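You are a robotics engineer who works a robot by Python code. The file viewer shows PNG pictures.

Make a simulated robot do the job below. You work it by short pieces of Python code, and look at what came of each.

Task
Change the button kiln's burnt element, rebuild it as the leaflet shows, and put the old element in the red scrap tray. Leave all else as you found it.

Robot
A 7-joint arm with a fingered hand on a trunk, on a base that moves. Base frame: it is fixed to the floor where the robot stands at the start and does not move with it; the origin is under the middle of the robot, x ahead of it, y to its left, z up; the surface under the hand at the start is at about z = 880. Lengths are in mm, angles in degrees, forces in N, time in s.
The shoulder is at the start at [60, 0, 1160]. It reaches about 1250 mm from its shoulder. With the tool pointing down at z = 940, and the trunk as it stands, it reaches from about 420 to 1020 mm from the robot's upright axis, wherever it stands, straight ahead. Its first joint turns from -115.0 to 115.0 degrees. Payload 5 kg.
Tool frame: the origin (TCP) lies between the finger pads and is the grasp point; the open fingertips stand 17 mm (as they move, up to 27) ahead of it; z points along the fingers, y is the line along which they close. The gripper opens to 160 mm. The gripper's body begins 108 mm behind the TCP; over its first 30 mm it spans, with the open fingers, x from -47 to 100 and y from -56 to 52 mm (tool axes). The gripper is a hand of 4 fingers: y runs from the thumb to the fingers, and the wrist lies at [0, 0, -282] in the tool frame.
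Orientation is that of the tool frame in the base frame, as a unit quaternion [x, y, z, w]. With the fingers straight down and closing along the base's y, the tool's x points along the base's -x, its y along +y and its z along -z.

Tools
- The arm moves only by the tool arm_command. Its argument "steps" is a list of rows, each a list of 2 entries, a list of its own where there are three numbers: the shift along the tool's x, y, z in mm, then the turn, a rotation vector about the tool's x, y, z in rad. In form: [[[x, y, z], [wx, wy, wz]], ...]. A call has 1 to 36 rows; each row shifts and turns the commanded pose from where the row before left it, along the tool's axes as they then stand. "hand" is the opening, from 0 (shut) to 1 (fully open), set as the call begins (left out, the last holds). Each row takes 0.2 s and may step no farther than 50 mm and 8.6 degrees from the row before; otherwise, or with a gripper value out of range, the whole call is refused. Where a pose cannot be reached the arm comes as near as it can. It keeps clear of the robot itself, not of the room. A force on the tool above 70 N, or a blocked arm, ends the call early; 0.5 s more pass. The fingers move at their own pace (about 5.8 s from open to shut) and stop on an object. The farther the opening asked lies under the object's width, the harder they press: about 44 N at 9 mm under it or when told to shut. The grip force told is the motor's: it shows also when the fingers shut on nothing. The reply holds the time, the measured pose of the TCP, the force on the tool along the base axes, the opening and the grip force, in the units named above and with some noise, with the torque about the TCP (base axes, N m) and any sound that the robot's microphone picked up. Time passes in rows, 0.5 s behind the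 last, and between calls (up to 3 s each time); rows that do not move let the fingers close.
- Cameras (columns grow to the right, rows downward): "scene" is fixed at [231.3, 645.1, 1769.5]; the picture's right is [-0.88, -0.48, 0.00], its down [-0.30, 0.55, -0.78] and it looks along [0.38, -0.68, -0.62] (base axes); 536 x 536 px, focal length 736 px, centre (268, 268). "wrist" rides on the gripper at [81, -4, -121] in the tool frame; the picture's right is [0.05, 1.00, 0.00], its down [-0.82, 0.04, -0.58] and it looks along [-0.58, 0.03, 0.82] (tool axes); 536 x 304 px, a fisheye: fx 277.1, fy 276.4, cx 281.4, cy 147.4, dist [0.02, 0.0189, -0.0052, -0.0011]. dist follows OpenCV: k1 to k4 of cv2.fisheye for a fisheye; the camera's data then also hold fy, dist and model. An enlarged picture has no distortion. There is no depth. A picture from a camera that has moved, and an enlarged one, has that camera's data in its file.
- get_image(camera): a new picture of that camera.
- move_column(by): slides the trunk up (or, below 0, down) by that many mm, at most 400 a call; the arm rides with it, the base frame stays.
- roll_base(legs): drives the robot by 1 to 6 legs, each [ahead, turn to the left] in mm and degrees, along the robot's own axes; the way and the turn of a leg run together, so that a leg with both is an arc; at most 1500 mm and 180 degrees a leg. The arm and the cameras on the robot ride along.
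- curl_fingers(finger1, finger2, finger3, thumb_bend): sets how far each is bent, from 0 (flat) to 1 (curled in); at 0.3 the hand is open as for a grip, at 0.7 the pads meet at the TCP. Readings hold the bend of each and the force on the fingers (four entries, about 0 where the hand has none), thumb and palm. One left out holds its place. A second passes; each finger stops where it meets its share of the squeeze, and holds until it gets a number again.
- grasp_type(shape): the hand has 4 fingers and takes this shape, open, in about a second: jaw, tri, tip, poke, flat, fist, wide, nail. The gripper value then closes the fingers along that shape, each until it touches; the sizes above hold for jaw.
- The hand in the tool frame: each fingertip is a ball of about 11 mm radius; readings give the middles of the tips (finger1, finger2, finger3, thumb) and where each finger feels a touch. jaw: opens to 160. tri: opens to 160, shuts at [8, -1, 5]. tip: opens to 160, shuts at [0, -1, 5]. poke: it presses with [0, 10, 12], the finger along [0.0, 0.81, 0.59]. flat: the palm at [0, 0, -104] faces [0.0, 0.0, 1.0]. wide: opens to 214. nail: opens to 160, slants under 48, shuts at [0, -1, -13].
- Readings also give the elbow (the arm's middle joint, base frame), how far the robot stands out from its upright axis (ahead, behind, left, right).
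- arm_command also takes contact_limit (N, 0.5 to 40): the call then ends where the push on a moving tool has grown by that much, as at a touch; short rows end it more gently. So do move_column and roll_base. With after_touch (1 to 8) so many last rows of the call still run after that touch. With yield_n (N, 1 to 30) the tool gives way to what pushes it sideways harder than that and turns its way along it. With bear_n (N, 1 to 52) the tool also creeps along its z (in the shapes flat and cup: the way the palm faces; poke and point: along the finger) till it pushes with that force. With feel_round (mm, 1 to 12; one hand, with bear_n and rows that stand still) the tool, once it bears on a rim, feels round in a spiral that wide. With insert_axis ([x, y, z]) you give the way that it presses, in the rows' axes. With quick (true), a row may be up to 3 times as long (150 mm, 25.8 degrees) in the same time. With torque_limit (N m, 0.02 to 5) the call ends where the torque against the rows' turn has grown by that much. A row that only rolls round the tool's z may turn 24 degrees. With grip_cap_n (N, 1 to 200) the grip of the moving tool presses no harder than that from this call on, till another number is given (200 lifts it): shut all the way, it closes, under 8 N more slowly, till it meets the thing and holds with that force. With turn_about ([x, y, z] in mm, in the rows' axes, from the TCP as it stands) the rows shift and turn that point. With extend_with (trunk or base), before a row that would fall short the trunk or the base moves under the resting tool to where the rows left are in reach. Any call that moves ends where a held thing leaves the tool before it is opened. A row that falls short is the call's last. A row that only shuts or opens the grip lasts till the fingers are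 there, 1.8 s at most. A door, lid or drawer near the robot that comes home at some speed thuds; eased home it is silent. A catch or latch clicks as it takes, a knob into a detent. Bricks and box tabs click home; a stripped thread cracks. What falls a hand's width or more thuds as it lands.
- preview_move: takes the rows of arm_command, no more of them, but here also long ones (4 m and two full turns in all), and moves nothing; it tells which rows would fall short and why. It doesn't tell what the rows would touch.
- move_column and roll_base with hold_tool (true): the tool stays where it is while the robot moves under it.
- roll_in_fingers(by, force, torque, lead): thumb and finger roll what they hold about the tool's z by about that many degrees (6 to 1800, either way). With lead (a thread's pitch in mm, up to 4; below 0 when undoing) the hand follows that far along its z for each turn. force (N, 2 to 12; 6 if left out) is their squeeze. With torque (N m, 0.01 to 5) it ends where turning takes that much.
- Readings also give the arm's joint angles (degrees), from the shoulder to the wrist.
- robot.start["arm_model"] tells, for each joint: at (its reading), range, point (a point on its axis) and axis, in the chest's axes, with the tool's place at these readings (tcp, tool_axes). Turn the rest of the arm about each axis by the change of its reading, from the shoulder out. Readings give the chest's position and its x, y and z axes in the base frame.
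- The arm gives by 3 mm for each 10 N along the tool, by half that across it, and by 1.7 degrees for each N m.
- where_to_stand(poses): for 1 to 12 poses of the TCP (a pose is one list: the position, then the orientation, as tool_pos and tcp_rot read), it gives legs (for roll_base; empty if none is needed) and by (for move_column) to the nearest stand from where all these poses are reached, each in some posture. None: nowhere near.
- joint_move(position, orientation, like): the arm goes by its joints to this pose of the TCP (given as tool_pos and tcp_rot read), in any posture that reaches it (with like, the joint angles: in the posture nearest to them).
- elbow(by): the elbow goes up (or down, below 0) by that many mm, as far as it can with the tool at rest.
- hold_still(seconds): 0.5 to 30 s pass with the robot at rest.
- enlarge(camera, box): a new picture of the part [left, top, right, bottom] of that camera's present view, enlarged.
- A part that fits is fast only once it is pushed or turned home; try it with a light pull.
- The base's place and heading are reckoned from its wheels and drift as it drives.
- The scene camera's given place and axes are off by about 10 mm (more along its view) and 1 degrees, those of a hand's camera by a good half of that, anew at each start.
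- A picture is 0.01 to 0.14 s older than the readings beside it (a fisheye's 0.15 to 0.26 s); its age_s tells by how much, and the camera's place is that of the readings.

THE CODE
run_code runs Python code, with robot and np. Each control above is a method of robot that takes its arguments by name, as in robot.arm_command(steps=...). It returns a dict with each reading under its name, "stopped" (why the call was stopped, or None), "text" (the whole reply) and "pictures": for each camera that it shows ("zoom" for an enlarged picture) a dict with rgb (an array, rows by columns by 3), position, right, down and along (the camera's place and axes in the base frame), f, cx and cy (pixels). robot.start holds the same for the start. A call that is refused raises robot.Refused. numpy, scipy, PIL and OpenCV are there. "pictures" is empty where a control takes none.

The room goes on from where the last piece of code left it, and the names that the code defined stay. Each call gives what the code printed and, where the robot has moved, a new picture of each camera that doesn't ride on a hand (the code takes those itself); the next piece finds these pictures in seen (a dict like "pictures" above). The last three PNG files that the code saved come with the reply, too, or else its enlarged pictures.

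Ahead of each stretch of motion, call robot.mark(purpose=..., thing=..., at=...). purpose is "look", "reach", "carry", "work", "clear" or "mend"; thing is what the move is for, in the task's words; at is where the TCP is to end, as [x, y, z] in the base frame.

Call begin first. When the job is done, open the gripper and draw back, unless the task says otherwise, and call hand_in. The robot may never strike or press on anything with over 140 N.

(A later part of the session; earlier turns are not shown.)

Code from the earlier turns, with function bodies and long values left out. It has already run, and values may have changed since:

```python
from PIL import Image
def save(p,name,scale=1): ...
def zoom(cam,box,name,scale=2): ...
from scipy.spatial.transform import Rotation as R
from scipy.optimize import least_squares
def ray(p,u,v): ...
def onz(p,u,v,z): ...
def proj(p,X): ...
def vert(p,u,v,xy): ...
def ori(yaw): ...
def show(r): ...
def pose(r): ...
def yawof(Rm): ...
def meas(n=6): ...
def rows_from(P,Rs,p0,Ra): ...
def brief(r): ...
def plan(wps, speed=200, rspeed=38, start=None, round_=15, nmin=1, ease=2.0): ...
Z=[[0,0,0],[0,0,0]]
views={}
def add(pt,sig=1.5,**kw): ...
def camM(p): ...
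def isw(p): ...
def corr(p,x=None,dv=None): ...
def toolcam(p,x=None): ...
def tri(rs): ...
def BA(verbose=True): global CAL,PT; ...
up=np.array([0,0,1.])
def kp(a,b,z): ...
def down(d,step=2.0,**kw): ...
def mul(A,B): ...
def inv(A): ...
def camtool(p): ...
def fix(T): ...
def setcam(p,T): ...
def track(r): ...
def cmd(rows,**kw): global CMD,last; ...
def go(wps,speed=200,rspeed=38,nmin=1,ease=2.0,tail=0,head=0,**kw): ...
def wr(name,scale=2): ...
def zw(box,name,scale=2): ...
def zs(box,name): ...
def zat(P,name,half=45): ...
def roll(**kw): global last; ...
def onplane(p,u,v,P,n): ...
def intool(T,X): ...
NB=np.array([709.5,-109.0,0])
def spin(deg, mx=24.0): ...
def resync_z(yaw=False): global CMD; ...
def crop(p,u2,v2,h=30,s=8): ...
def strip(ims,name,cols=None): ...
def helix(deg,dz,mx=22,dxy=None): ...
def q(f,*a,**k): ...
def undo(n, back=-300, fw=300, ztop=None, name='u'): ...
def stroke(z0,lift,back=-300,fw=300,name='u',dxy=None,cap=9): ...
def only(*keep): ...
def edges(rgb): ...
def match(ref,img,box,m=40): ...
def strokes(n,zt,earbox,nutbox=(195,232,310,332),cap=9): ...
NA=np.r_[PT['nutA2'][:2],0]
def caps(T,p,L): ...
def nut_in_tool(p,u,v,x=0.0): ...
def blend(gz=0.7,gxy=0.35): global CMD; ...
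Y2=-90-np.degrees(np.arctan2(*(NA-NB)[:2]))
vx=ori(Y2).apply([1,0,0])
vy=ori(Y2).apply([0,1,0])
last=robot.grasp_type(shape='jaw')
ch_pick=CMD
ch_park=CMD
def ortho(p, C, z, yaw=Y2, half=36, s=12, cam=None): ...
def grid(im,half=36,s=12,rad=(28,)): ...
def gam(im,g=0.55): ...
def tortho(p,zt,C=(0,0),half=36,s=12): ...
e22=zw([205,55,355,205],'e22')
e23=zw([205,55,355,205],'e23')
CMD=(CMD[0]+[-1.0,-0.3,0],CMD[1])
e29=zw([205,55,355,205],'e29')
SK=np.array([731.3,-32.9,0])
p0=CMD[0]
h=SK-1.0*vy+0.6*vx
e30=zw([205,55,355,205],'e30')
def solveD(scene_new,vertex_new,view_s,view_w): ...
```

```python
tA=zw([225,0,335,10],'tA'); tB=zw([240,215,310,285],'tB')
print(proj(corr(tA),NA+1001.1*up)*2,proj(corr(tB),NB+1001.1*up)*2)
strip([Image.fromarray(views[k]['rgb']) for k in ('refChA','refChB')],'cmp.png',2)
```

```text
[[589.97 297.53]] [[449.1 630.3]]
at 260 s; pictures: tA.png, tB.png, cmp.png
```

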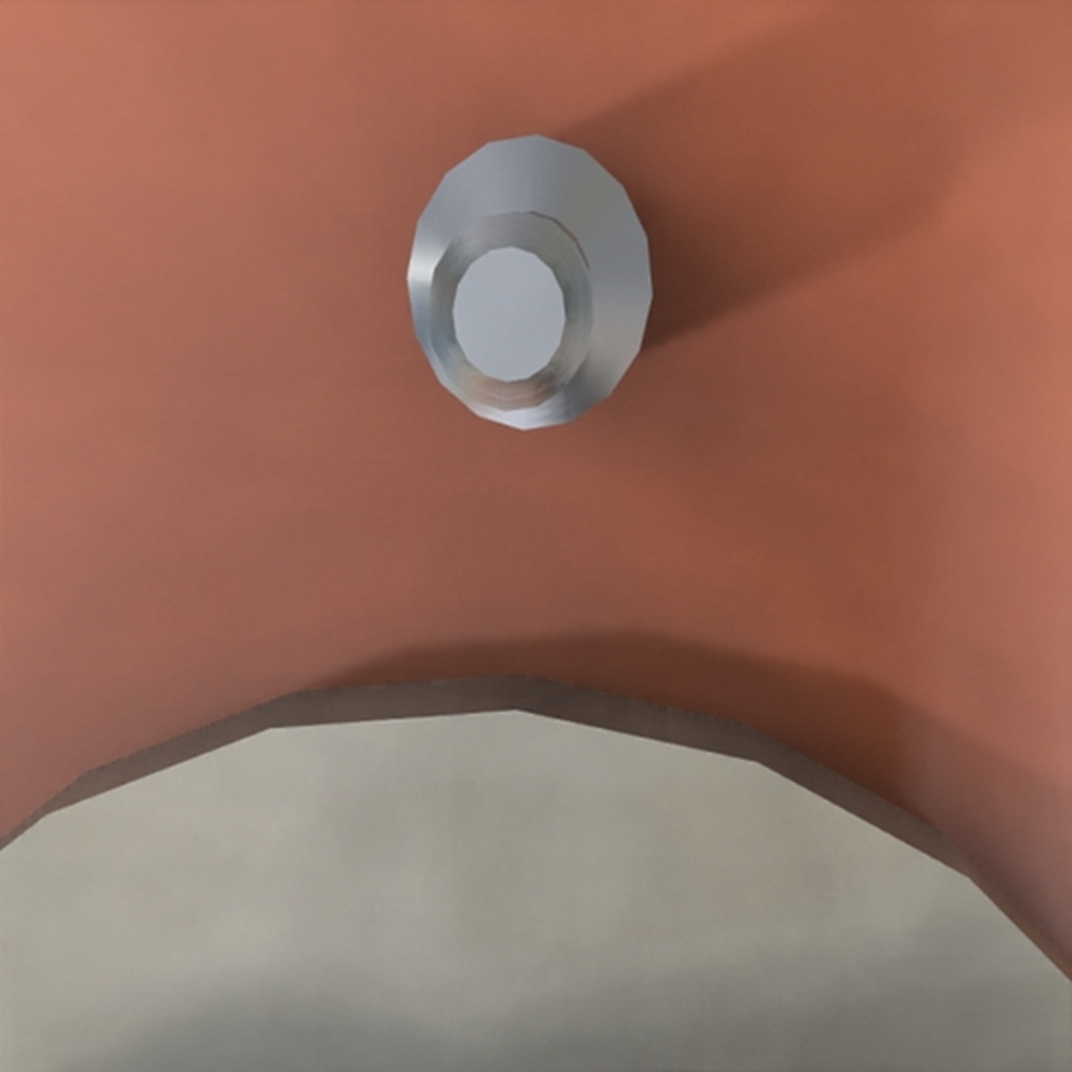

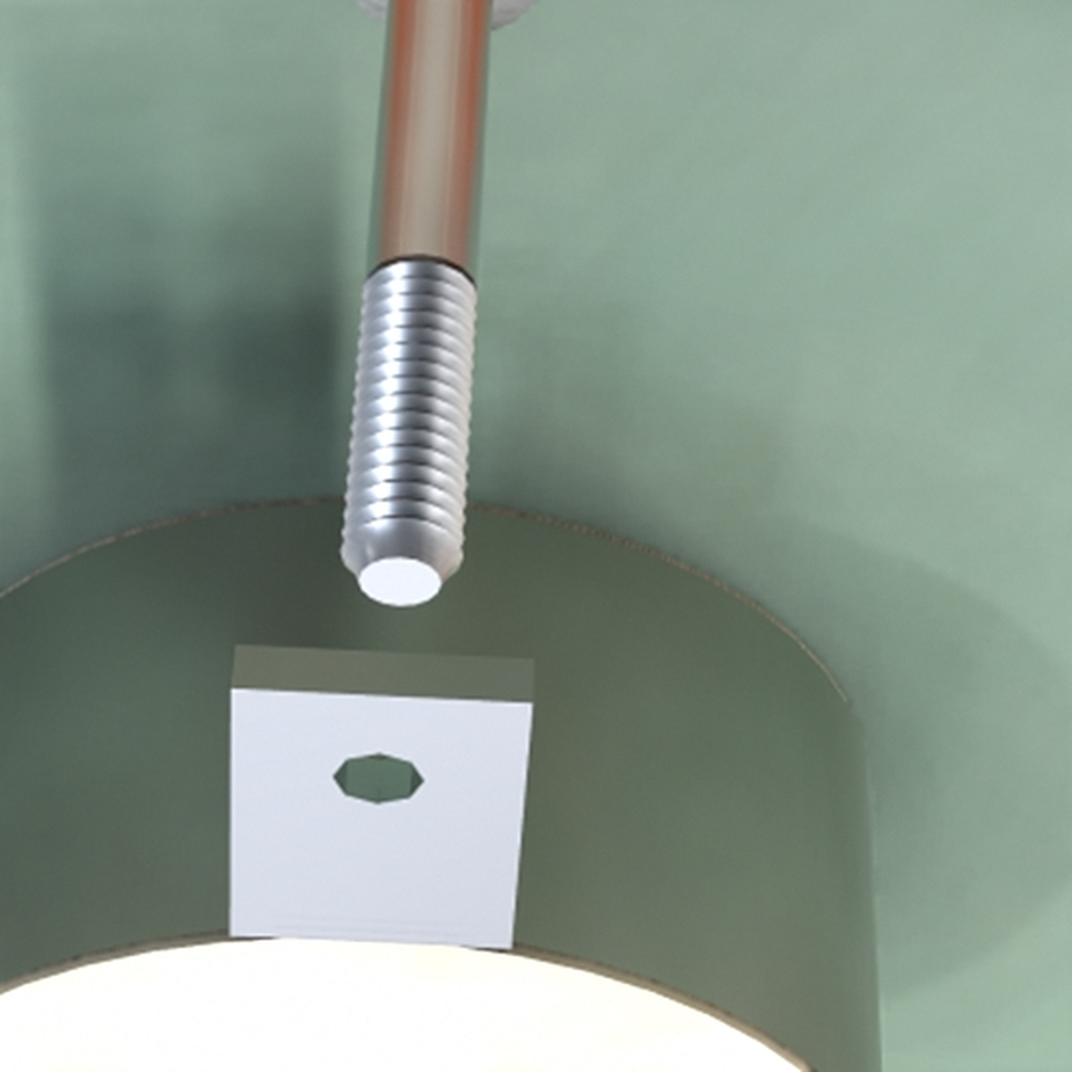

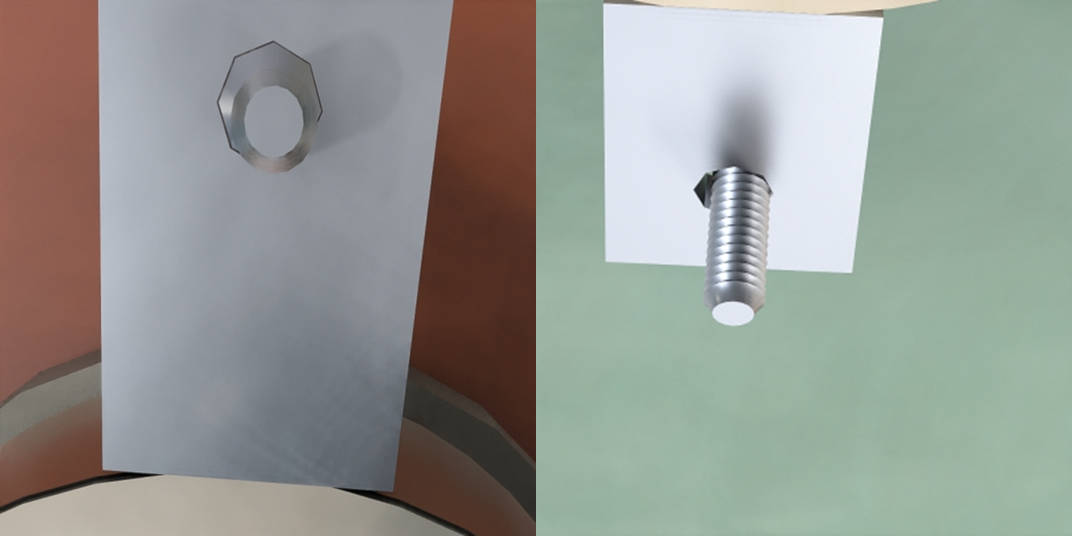

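```python
def tz(p,u,v,z):
    o,d=ray(toolcam(p),u/2,v/2); return o+d*(z-o[2])/d[2]
def pair(pa,a,pb,b,sep):
    z=least_squares(lambda z:np.linalg.norm(tz(pa,*a,z[0])-tz(pb,*b,z[0]))-sep,[0.]).x[0]
    A,B_=tz(pa,*a,z),tz(pb,*b,z); print('A',A,'B',B_,'mid',(A+B_)/2,'ang %.2f'%np.degrees(np.arctan2((A-B_)[1],(A-B_)[0]))); return A,B_
for sep in (158,158.5,159.5): pair(tA,(509.5,314),tB,(400,581.5),sep)
pair(views['refChA'],(547,242),views['refChB'],(394,627),158.5)
c=corr(views['s20']); print(onz(c,208/2,801/2,942.3),onz(c,856/2,365/2,942.3),np.linalg.norm(onz(c,208/2,801/2,942.3)-onz(c,856/2,365/2,942.3)))
for sep in (113,114,115): pair(tA,(516,710),e30,(469,852),sep)
print(CMD[0])
```

```text
A [ 77.7   -2.52 -24.97] B [-80.3   -2.23 -24.97] mid [ -1.3   -2.38 -24.97] ang -0.11
A [ 77.69  -2.53 -24.64] B [-80.81  -2.23 -24.64] mid [ -1.56  -2.38 -24.64] ang -0.11
A [ 77.67  -2.54 -23.99] B [-81.83  -2.24 -23.99] mid [ -2.08  -2.39 -23.99] ang -0.11
A [ 79.92  -1.31 -28.45] B [-78.58  -2.37 -28.45] mid [  0.67  -1.84 -28.45] ang 0.38
[746.94  22.6  942.3 ] [715.7 -88.2 942.3] 115.12520761634626
A [56.33 -1.9  31.03] B [-56.67  -1.44  31.03] mid [-0.17 -1.67 31.03] ang -0.24
A [56.11 -1.91 32.44] B [-57.89  -1.44  32.44] mid [-0.89 -1.67 32.44] ang -0.24
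A [55.89 -1.92 33.85] B [-59.11  -1.44  33.85] mid [-1.61 -1.68 33.85] ang -0.24
[730.94 -31.91 973.49]
at 260 s; pictures: none, as the robot has not moved
```

```python
e31=zw([205,55,355,205],'e31'); s27=zs([163,295,253,385],'s27'); only()
print(match(e30['rgb'],e31['rgb'],(150,410,290,520)),match(views['s26']['rgb'],s27['rgb'],(170,150,300,270)))
print(e31['rawpos']-e31['position'],tA['rawpos']-tA['position'])
dirk=(NA-NB)/np.linalg.norm(NA-NB); Kc=np.array([731.2,-32.8,0])
def pnp(L,sig=0.15):
    def f(x):
        T=(CMD[0]+x[:3],R.from_rotvec(np.radians(x[3:]))*CMD[1]); r=[x[3:]/sig]
        for p,P,uv,s in L:
            Pt=intool(T,P); c=toolcam(p); o,d=ray(c,uv[0]/2,uv[1]/2); e=Pt-o; r.append((e-d*(e@d))/s)
        return np.concatenate(r)
    s=least_squares(f,np.zeros(6)); T=(CMD[0]+s.x[:3],R.from_rotvec(np.radians(s.x[3:]))*CMD[1])
    print('hand',T[0],'d',s.x,'cost %.1f'%s.cost); return T
L=[(tA,Kc+79.25*dirk+1001.1*up,(509.5,314),.15),(tB,Kc-79.25*dirk+1001.1*up,(400,581.5),.15),(tA,Kc+57.55*dirk+942.3*up,(516,710),.2),(e30,Kc-57.55*dirk+942.3*up,(469,852),.2)]
for sg in (0.15,2): T=pnp(L,sg); print(intool(T,Kc+942.3*up))
```

```text
(array([-0.01,  0.01]), np.float32(0.9971122)) (array([-0.01,  0.  ]), np.float32(0.99946296))
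[ 1.56 -0.05 -0.69] [ 1.56 -0.05 -0.69]
hand [733.68 -31.8  976.49] d [ 2.74  0.1   3.01  0.13  0.27 -0.11] cost 5.5
[-1.67 -1.94 34.2 ]
hand [733.67 -31.76 976.78] d [ 2.74  0.15  3.29  0.43  0.59 -0.14] cost 0.4
[-1.83 -1.69 34.49]
at 260 s; pictures: 249_zoom.png, 250_zoom.png
```

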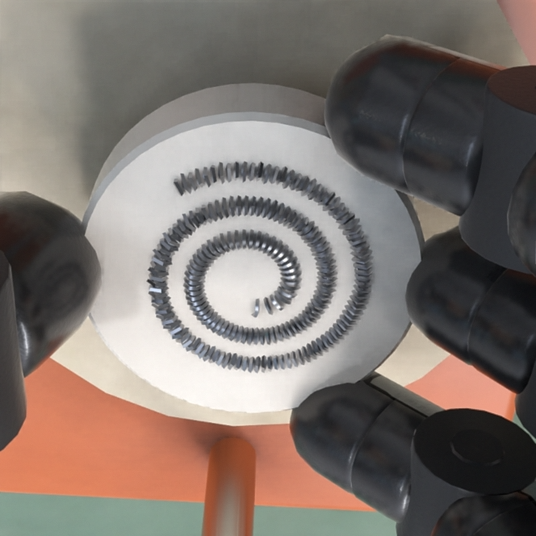

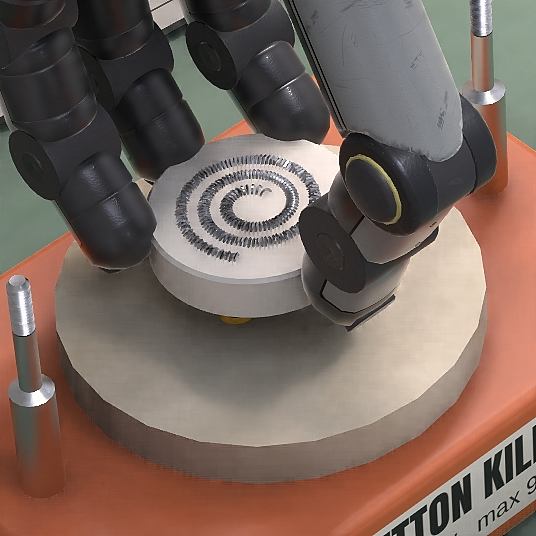

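```python
cmd([[[-0.65,-1.05,1.5],[0,0,np.radians(0.45)]]]*2)
e32=zw([205,55,355,205],'e32'); s28=zs([163,295,253,385],'s28'); tA2=zw([225,0,335,10],'tA2'); tB2=zw([240,215,310,285],'tB2'); only('s28')
def studs(pA,pB,pE):
    dA,sA=match(tA['rgb'],pA['rgb'],(222,118,288,196),70); dB,sB=match(tB['rgb'],pB['rgb'],(172,270,230,310),70)
    print(dA,sA,dB,sB)
    L=[(pA,Kc+79.25*dirk+1001.1*up,np.array((509.5,314))+2*dA,.15),(pB,Kc-79.25*dirk+1001.1*up,np.array((400,581.5))+2*dB,.15)]
    T=pnp(L); print('kiln centre in tool',intool(T,Kc+942.3*up),'dir',np.degrees(T[1].inv().apply(dirk)[1])); return T
studs(tA,tB,e30); studs(tA2,tB2,e32)
print(match(s27['rgb'],s28['rgb'],(170,150,300,270)),match(e30['rgb'],e32['rgb'],(150,410,290,520)))
```

```text
t 260.6 pos [730.9 -32.1 971.5] ypr [-106.99   -0.02   -0.16] F [-1.0, -0.2, -1.0] T [0.03, 0.02, 0.0] w 40.2 gf 25.7 stop None
    finger forces: [7.8, 8.3, 6.1, 0.0, 22.6, 0.0]
    fingertips: [[29.5, 20.8, 5.7], [0.5, 37.2, 6.6], [-30.5, 20.1, 5.9], [0.3, -36.4, 4.2]]
    touch: [[24.3, 16.8, 7.4], [1.3, 28.6, 7.5], [-23.4, 16.3, 5.7], [-1.4, -27.2, 3.2]]
    joints allow a turn about the tool's z of: [210.0, -250.0]
   CMD [728.56 -32.58 970.49] [-106.63    0.      0.  ] meas-cmd [ 2.34  0.48  1.01  0.02  0.16 -0.37]
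[-0. -0.] 0.9999997 [0. 0.] 0.9999997
hand [733.92 -31.95 976.48] d [ 5.36  0.63  5.99  0.01 -0.    0.63] cost 11.1
kiln centre in tool [-1.57 -2.38 34.18] dir -0.2714793373528958
[  7.86 -22.83] 0.6179724 [22.67 43.31] 0.94623905
hand [732.1  -32.98 971.1 ] d [ 3.54 -0.4   0.62  0.   -0.    0.1 ] cost 0.3
kiln centre in tool [-0.08 -0.92 28.8 ] dir -0.8037194233186761
(array([7.79, 8.81]), np.float32(0.89078194)) (array([ 8.83, 11.66]), np.float32(0.8447789))
at 261 s; pictures: scene, s28.png
```

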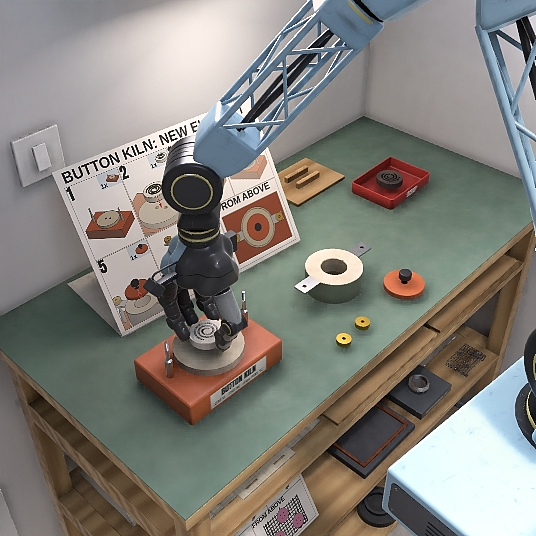

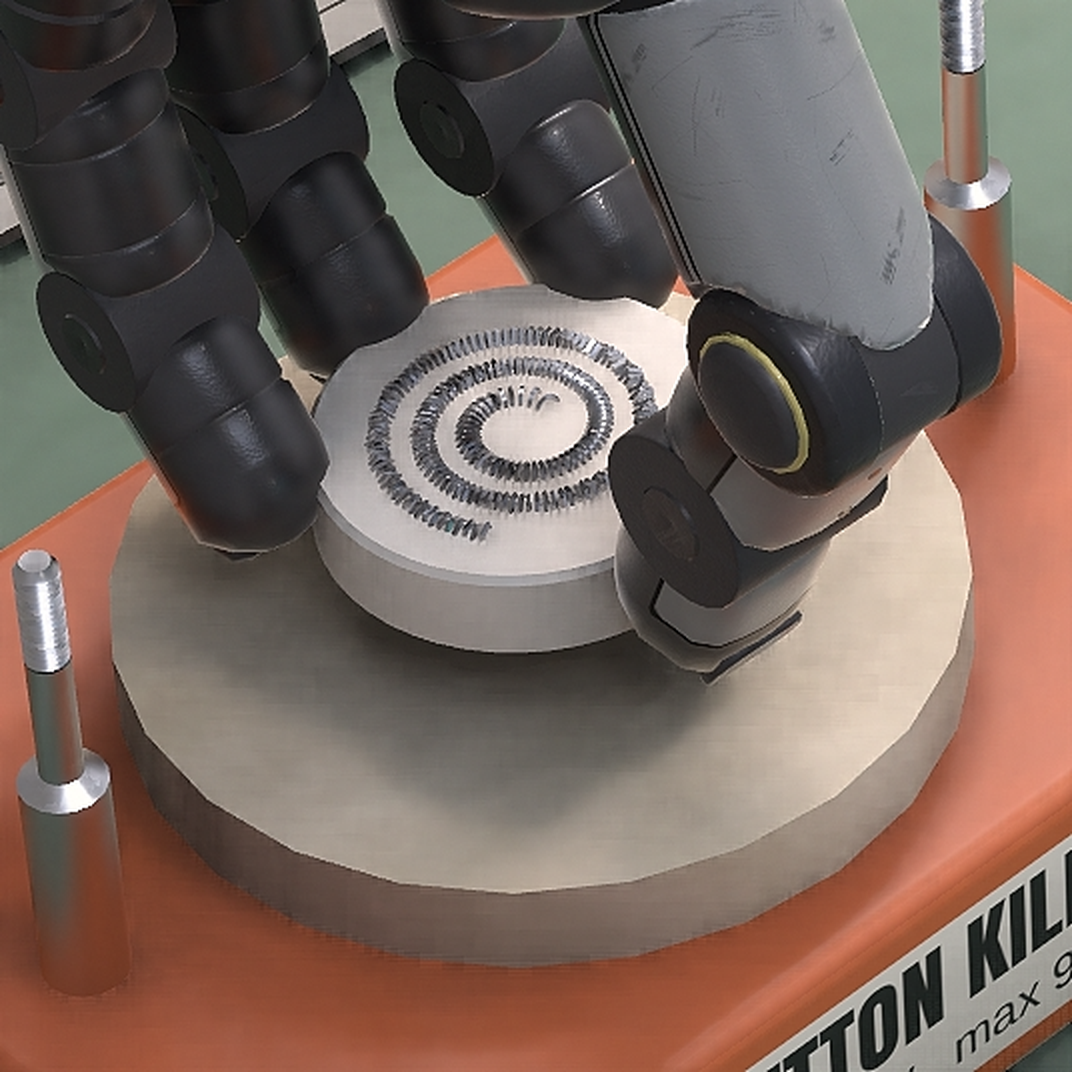

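```python
e32=zw([205,55,355,205],'e32'); s28=zs([163,295,253,385],'s28'); tA2=zw([225,0,335,10],'tA2'); tB2=zw([240,215,310,285],'tB2'); only('tA2','tB2','e32')
studs(tA2,tB2,e32)
ds=match(s27['rgb'],s28['rgb'],(170,150,300,270))[0]*2; dv=match(e30['rgb'],e32['rgb'],(150,410,290,520))[0]*2; print(ds,dv)
D=solveD([np.array((530,381))+ds,np.array((472,513))+ds],np.array((470-8,852))+dv,s28,e32)
```

```text
[  7.84 -22.8 ] 0.6178349 [22.67 43.32] 0.94603705
hand [732.1  -32.98 971.11] d [ 3.54 -0.4   0.62  0.   -0.    0.1 ] cost 0.3
kiln centre in tool [-0.08 -0.92 28.81] dir -0.8040682733829749
[15.58 17.61] [17.67 23.3 ]
a 0.14 b 0.88 z 12.83 [ 0.26  0.27 -0.39  0.08 -0.04 -0.27]
at 261 s; pictures: e32.png, tA2.png, tB2.png
```

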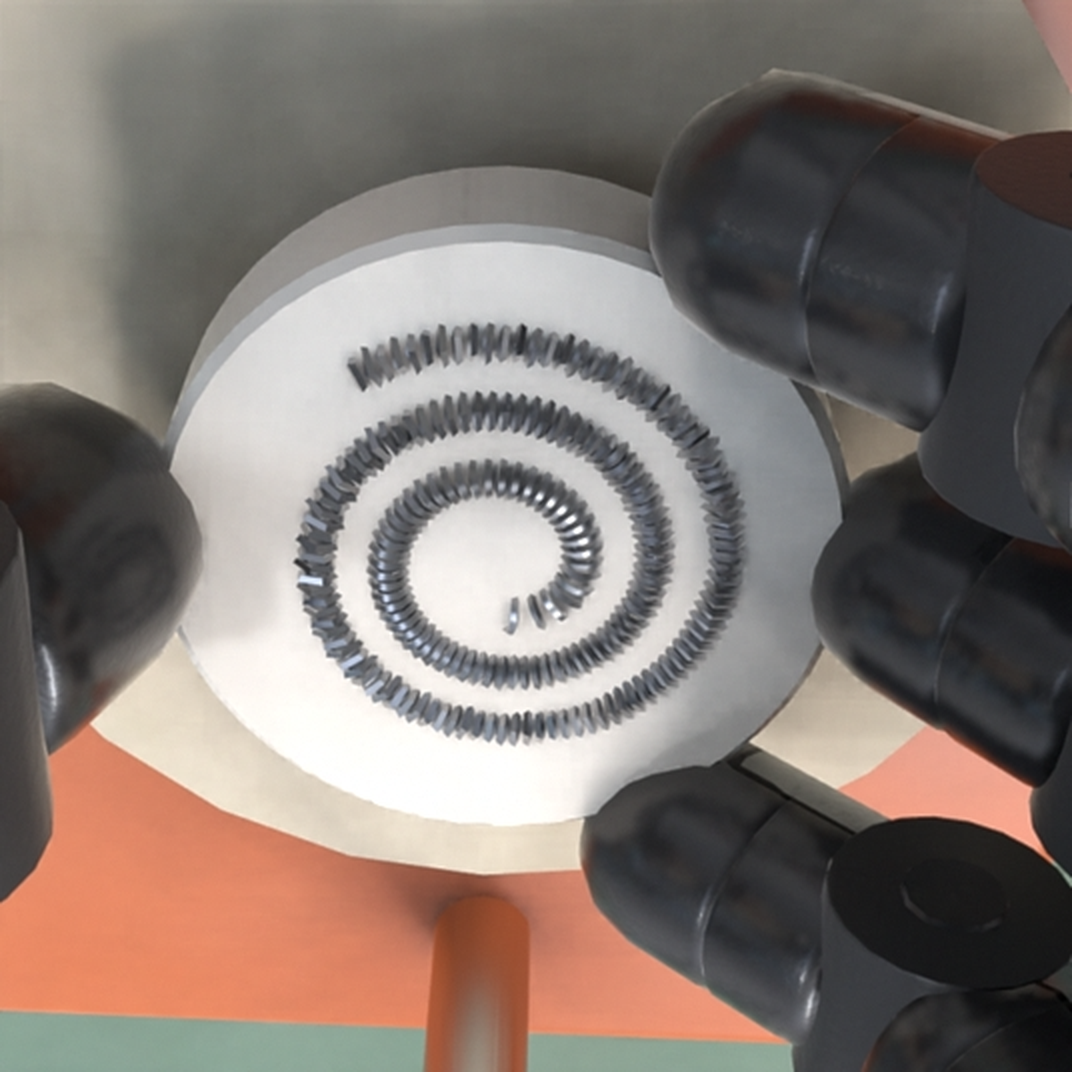

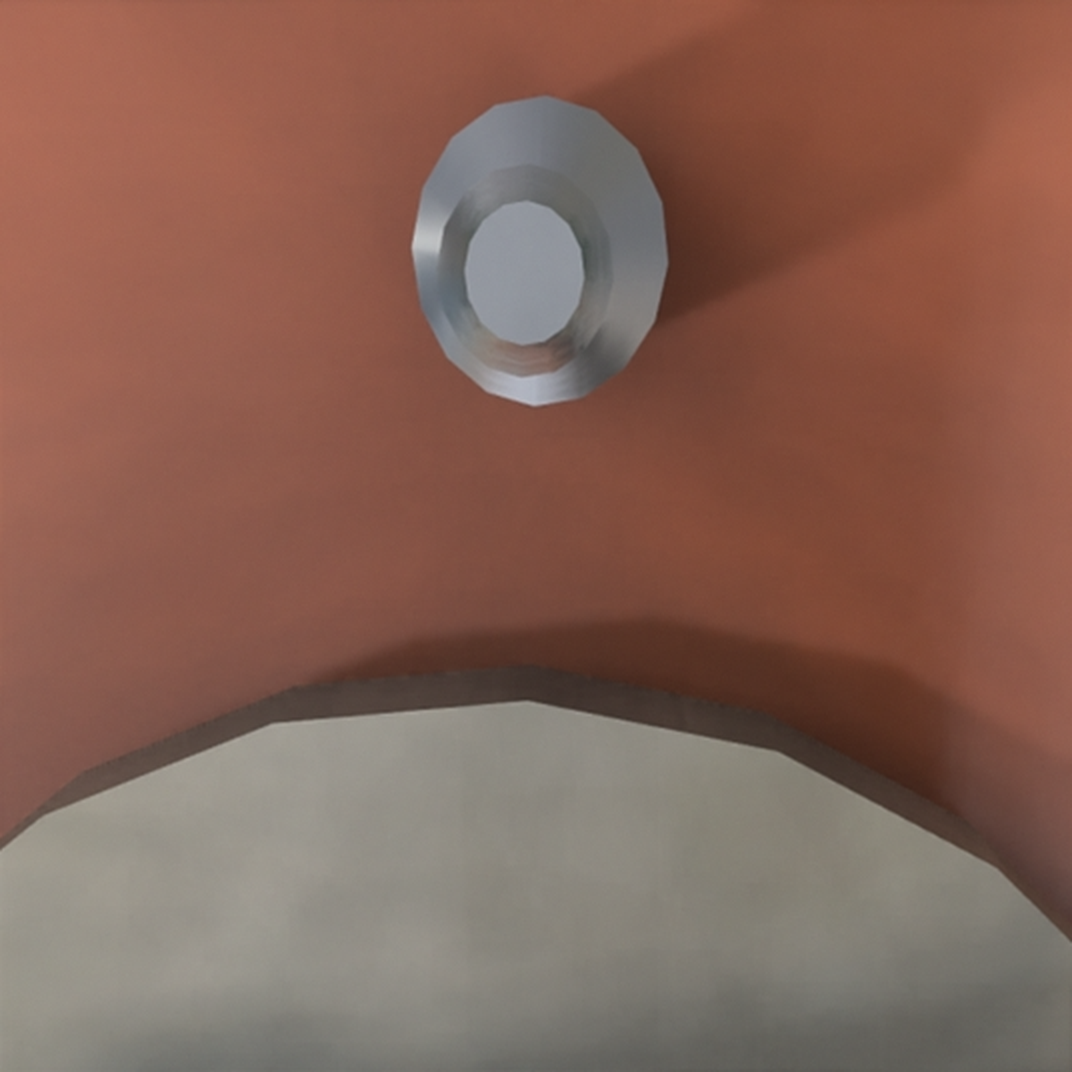

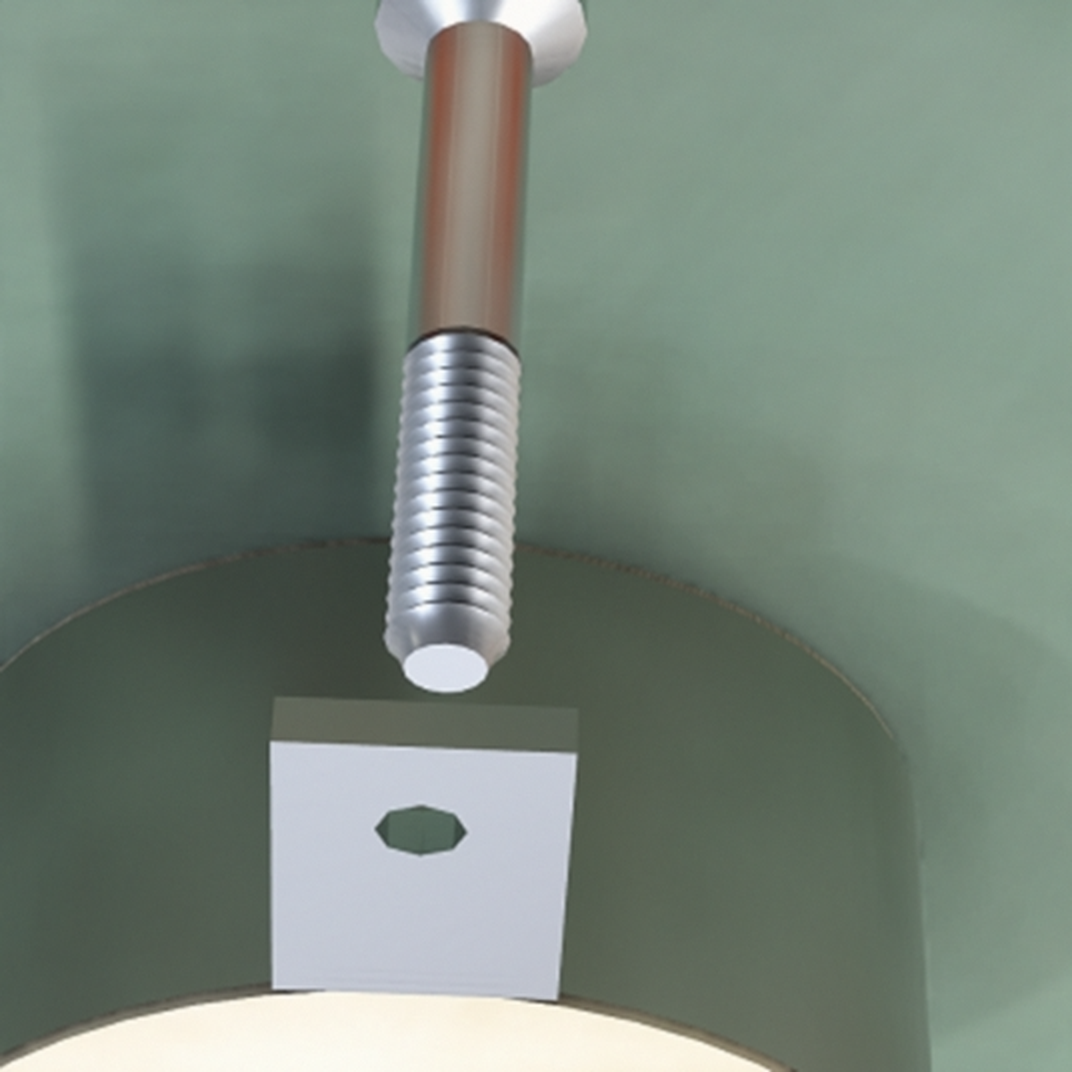

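```python
CMD=(CMD[0]+[2.6,0,0.7],CMD[1])
robot.mark(purpose='work',thing='new element',at=(SK+958*up).tolist())
cmd([[[0,-1.0,0],[0,0,0]],[[0,0,0.5],[0,0,0]]]+[[[0,0,1.2],[0,0,0]]]*13,contact_limit=5)
e33=zw([205,55,355,205],'e33'); s29=zs([163,295,253,385],'s29')
```

```text
t 264.0 pos [730.8 -31.4 959.1] ypr [-106.99   -0.07    0.09] F [2.9, 1.4, -0.8] T [0.03, -0.1, -0.01] w 40.1 gf 26.1 stop stopped in row 14: the force on the tool changed by as much as was asked; the commanded pose now lies on the row's line, as far along as the tool got
    finger forces: [9.3, 9.0, 6.2, 0.0, 21.9, 0.0]
    fingertips: [[29.5, 20.8, 5.7], [0.5, 37.2, 6.6], [-30.5, 20.1, 5.9], [0.3, -36.4, 4.2]]
    touch: [[24.0, 16.6, 7.0], [1.0, 28.6, 7.5], [-22.8, 15.9, 6.0], [-1.0, -27.9, 4.7]]
    joints allow a turn about the tool's z of: [210.0, -250.0]
    heard: snap
    stopped in row 14: the force on the tool changed by as much as was asked; the commanded pose now lies on the row's line, as far along as the tool got
   cam-cmd [-1.11  0.47 -0.12]
   CMD [730.2  -32.29 958.98] [-106.63    0.      0.  ] meas-cmd [ 0.6   0.89  0.12 -0.09 -0.07 -0.37]
at 264 s; pictures: scene, e33.png, s29.png
```

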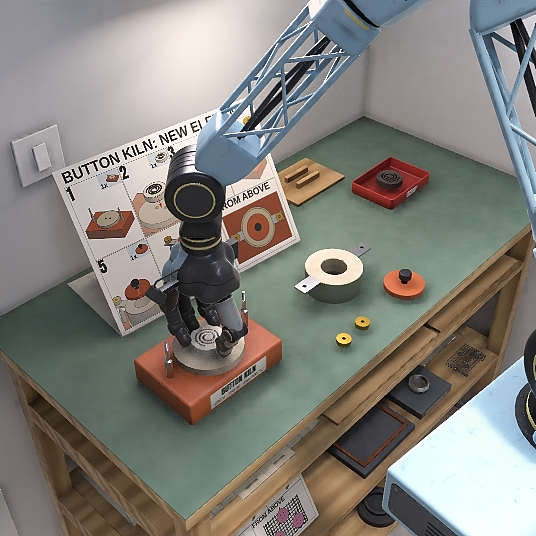

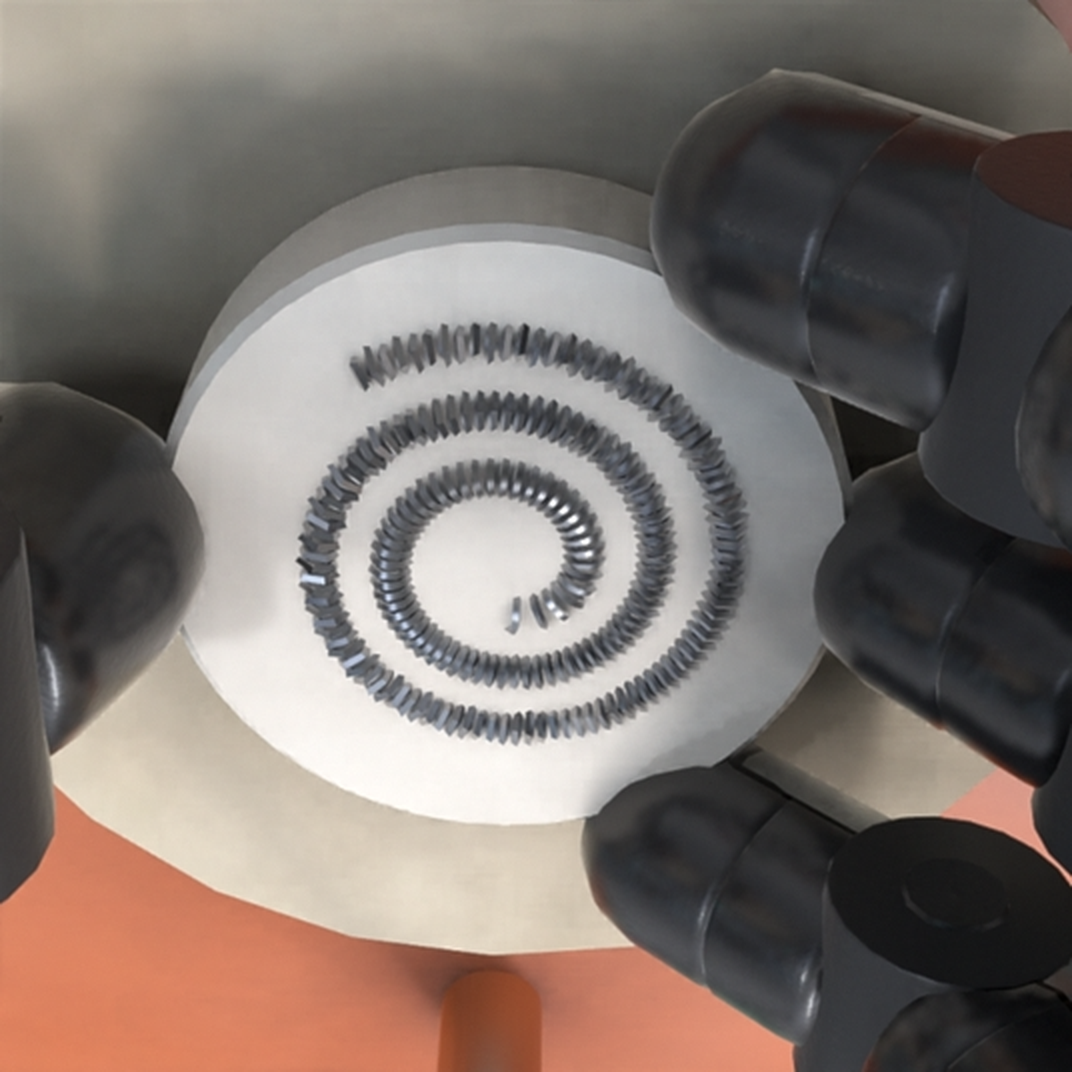

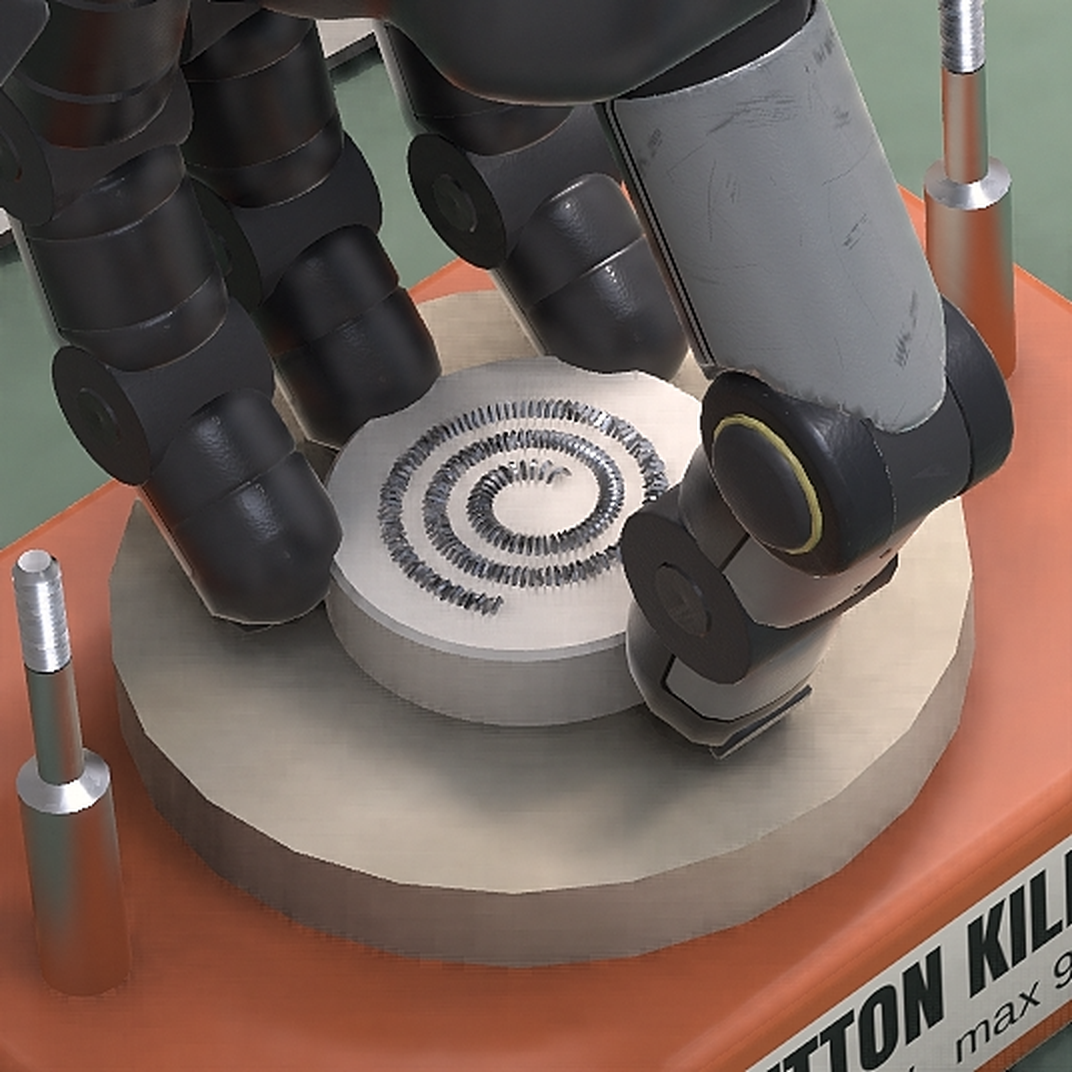

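```python
cmd([[[0,0.3,1.5],[0,0,0]],[[0,0,1.5],[0,0,0]],Z,[[0,0,-1.8],[0,0,0]],[[0,0,-1.2],[0,0,0]],[[0,0,-0.7],[0,0,0]],Z,Z,Z])
s30=zs([163,295,253,385],'s30'); print(match(s29['rgb'],s30['rgb'],(190,200,300,370)))
```

```text
t 265.9 pos [730.7 -31.4 959.2] ypr [-106.99   -0.07    0.09] F [2.0, 1.1, -2.4] T [-0.01, -0.13, 0.0] w 40.1 gf 26.2 stop None
    mean force: [2.52, 1.05, -2.0]
    finger forces: [9.3, 8.8, 6.3, 0.0, 21.8, 0.0]
    fingertips: [[29.5, 20.8, 5.7], [0.5, 37.2, 6.6], [-30.5, 20.1, 5.9], [0.3, -36.4, 4.2]]
    touch: [[24.0, 16.7, 7.0], [0.7, 29.2, 6.6], [-22.7, 16.1, 5.5], [-1.2, -26.8, 5.2]]
    joints allow a turn about the tool's z of: [210.0, -250.0]
   CMD [730.49 -32.38 959.68] [-106.63    0.      0.  ] meas-cmd [ 0.21  0.98 -0.48 -0.09 -0.07 -0.37]
(array([ 0.02, -0.  ]), np.float32(0.99238515))
at 266 s; pictures: scene, s30.png
```

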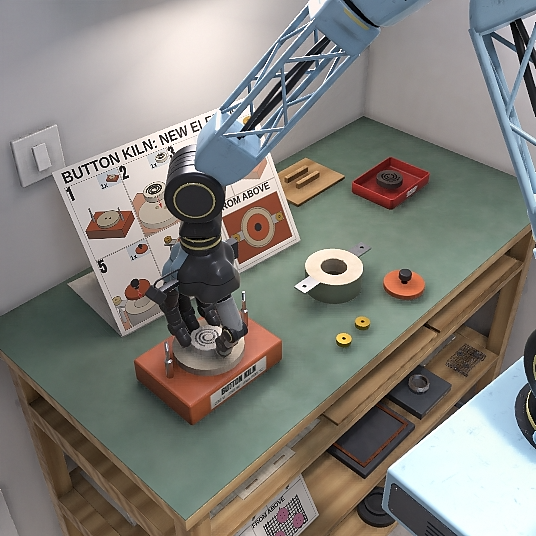

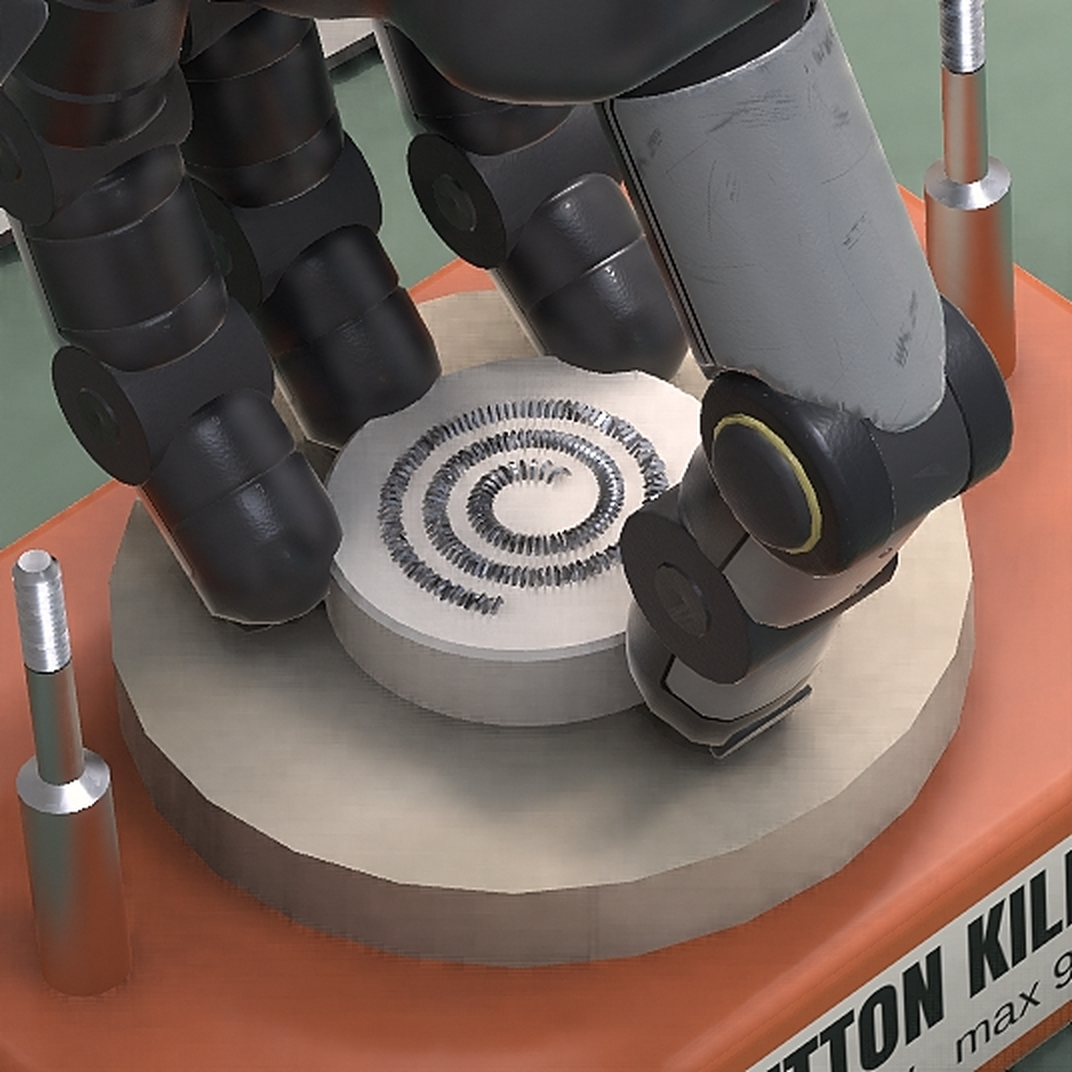

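```python
robot.mark(purpose='clear',thing='new element',at=(CMD[0]+70*up).tolist())
q(cmd,[Z],hand=0.43)
gC2=ch_park[0].copy()
robot.mark(purpose='reach',thing='kiln chamber',at=gC2.tolist())
p0=CMD[0]; b=np.r_[p0[:2],0]; d=np.r_[gC2[:2],0]-b
go([(p0+20*up,Y2,80),(b+1030*up,Y2,160),(b+0.15*d+1048*up,Y2),(b+0.5*d+1040*up,Y2),(b+0.98*d+975*up,Y2),(gC2+30*up,Y2,120),(gC2,Y2,60)],speed=200,hand=0.74); blend(0.5,0.2)
e34=zw([130,0,430,300],'e34'); zs([120,265,290,435],'zk8')
strip([Image.fromarray(views[k]['rgb']) for k in ('e16','e34')],'cmp.png',2); only('zk8')
```

```text
t 267.7 z 959.7 yaw -107 e [ 0.21 -0.22 -0.08] F [0.92, 0.39, -0.58] Tz -0.03 w 71.0 gf 0.0 stop None []
t 271.6 pos [ 643.7 -326.5  913.5] ypr [-105.94   -0.18   -0.14] F [0.4, -0.1, 0.7] T [0.03, 0.02, -0.02] w 113.3 gf 0.0 stop None
    finger forces: [0.1, 0.1, 0.0, 0.0, 0.1, 0.0]
    fingertips: [[29.6, 68.7, 5.8], [-0.2, 69.9, 7.2], [-29.8, 70.1, 6.7], [0.3, -71.9, 4.2]]
    joints allow a turn about the tool's z of: [250.0, -220.0]
   CMD [ 645.05 -325.67  913.44] [-105.73    0.      0.  ] meas-cmd [-1.35 -0.83  0.06 -0.14  0.18 -0.21]
   blend e [-1.81 -0.21  0.25] cam-meas [-0.91  1.25  0.39]
at 272 s; pictures: scene, zk8.png, cmp.png
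```

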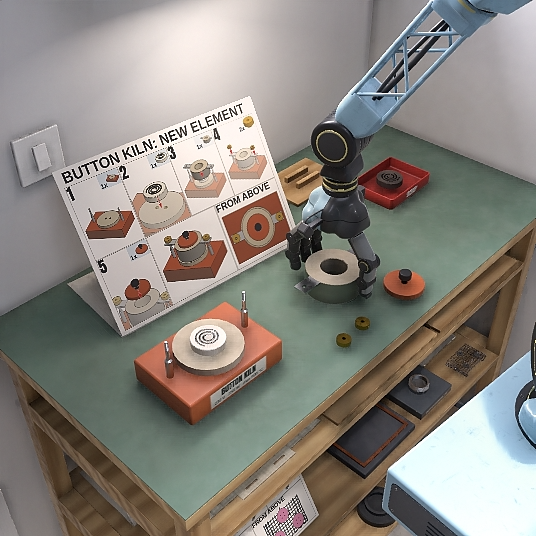

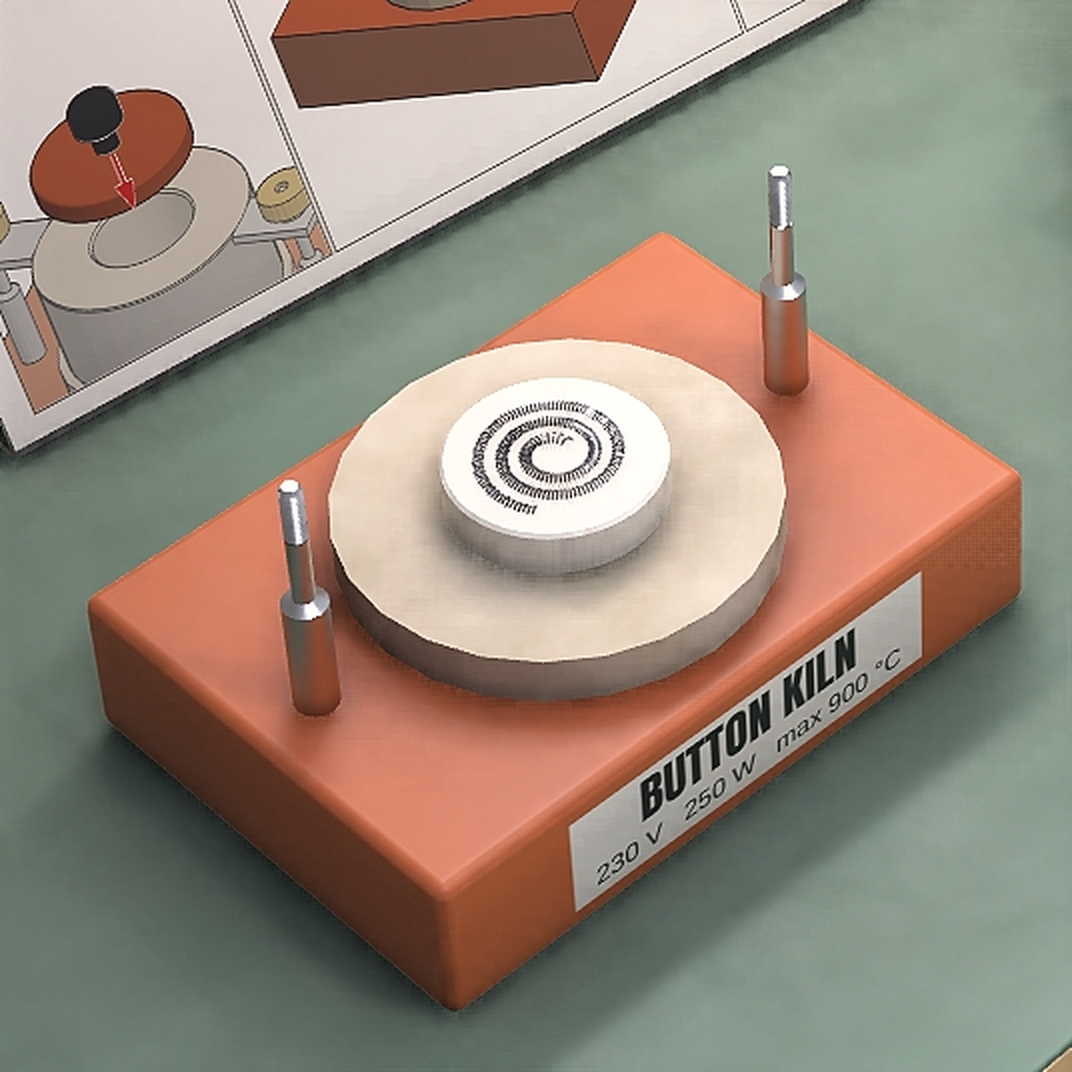

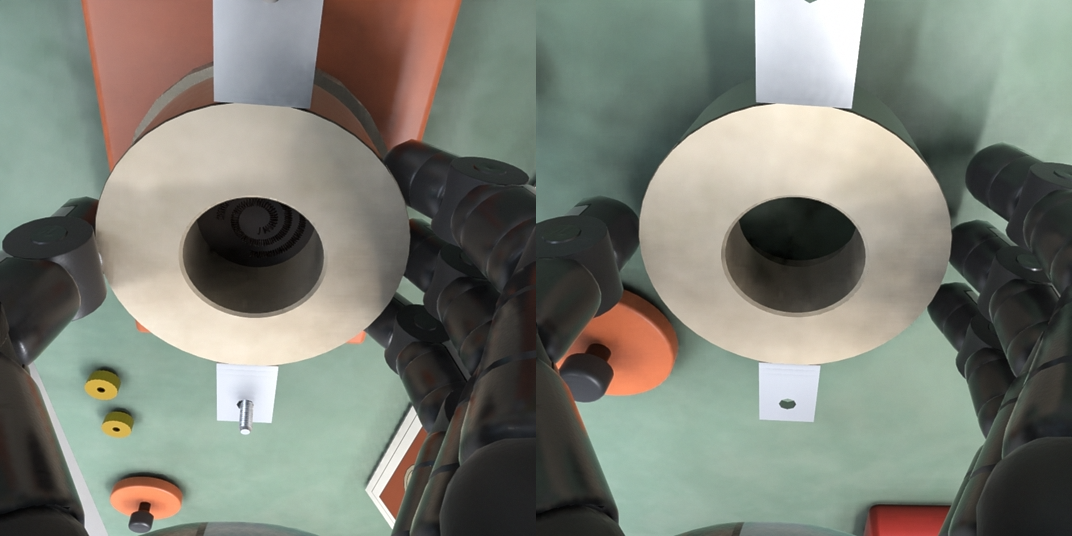

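```python
cmd([[[0,1.5,0],[0,0,0]]]+[Z]*5,hand=0.4,grip_cap_n=22)
if last['grasp_force']>15:
    robot.mark(purpose='carry',thing='kiln chamber',at=ch_pick[0].tolist())
    h=Kc+1.9*vy-0.6*vx
    p0=CMD[0]; b=np.r_[p0[:2],0]; d=h-b
    go([(p0+20*up,Y2,70),(b+0.05*d+985*up,Y2),(b+0.35*d+1055*up,Y2),(b+0.85*d+1060*up,Y2),(h+1045*up,Y2,130),(h+996*up,Y2,70)],speed=190); blend(0.5,0.2)
    zw([225,0,335,10],'cA'); zw([240,195,310,265],'cB'); zs([120,265,290,435],'zk9')
```

```text
t 273.1 pos [ 644.6 -326.7  913.5] ypr [-105.94   -0.09   -0.07] F [0.6, -0.5, -0.4] T [-0.02, -0.02, 0.01] w 90.8 gf 22.7 stop None
    mean force: [-0.25, 0.08, -0.02]
    finger forces: [7.9, 8.1, 7.5, 0.0, 23.4, 0.0]
    fingertips: [[29.2, 51.4, 7.3], [-0.3, 59.6, 7.0], [-29.9, 48.7, 5.5], [0.2, -62.1, 3.6]]
    touch: [[26.4, 45.2, 6.6], [1.9, 52.1, 6.7], [-25.8, 43.0, 6.2], [1.9, -54.0, 3.3]]
    joints allow a turn about the tool's z of: [250.0, -220.0]
   CMD [ 646.13 -326.11  913.57] [-105.73    0.      0.  ] meas-cmd [-1.53 -0.59 -0.07 -0.07  0.09 -0.21]
t 277.0 pos [731.1 -34.1 996.1] ypr [-105.94   -0.11   -0.23] F [-0.3, 1.2, -2.8] T [-0.05, 0.0, -0.02] w 90.5 gf 22.1 stop None
    finger forces: [8.2, 8.2, 7.4, 0.0, 24.0, 0.0]
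    fingertips: [[29.2, 51.4, 7.3], [-0.3, 59.6, 7.0], [-29.9, 48.7, 5.5], [0.2, -62.1, 3.6]]
    touch: [[25.8, 44.7, 6.8], [1.5, 52.0, 6.9], [-25.9, 42.1, 6.1], [1.1, -53.9, 3.3]]
    joints allow a turn about the tool's z of: [210.0, -250.0]
   CMD [732.87 -33.89 996.  ] [-105.73    0.      0.  ] meas-cmd [-1.77 -0.21  0.1  -0.05  0.25 -0.21]
   blend e [-1.89 -0.61  0.01] cam-meas [-0.25 -0.8  -0.18]
at 277 s; pictures: scene, cA.png, cB.png, zk9.png
```

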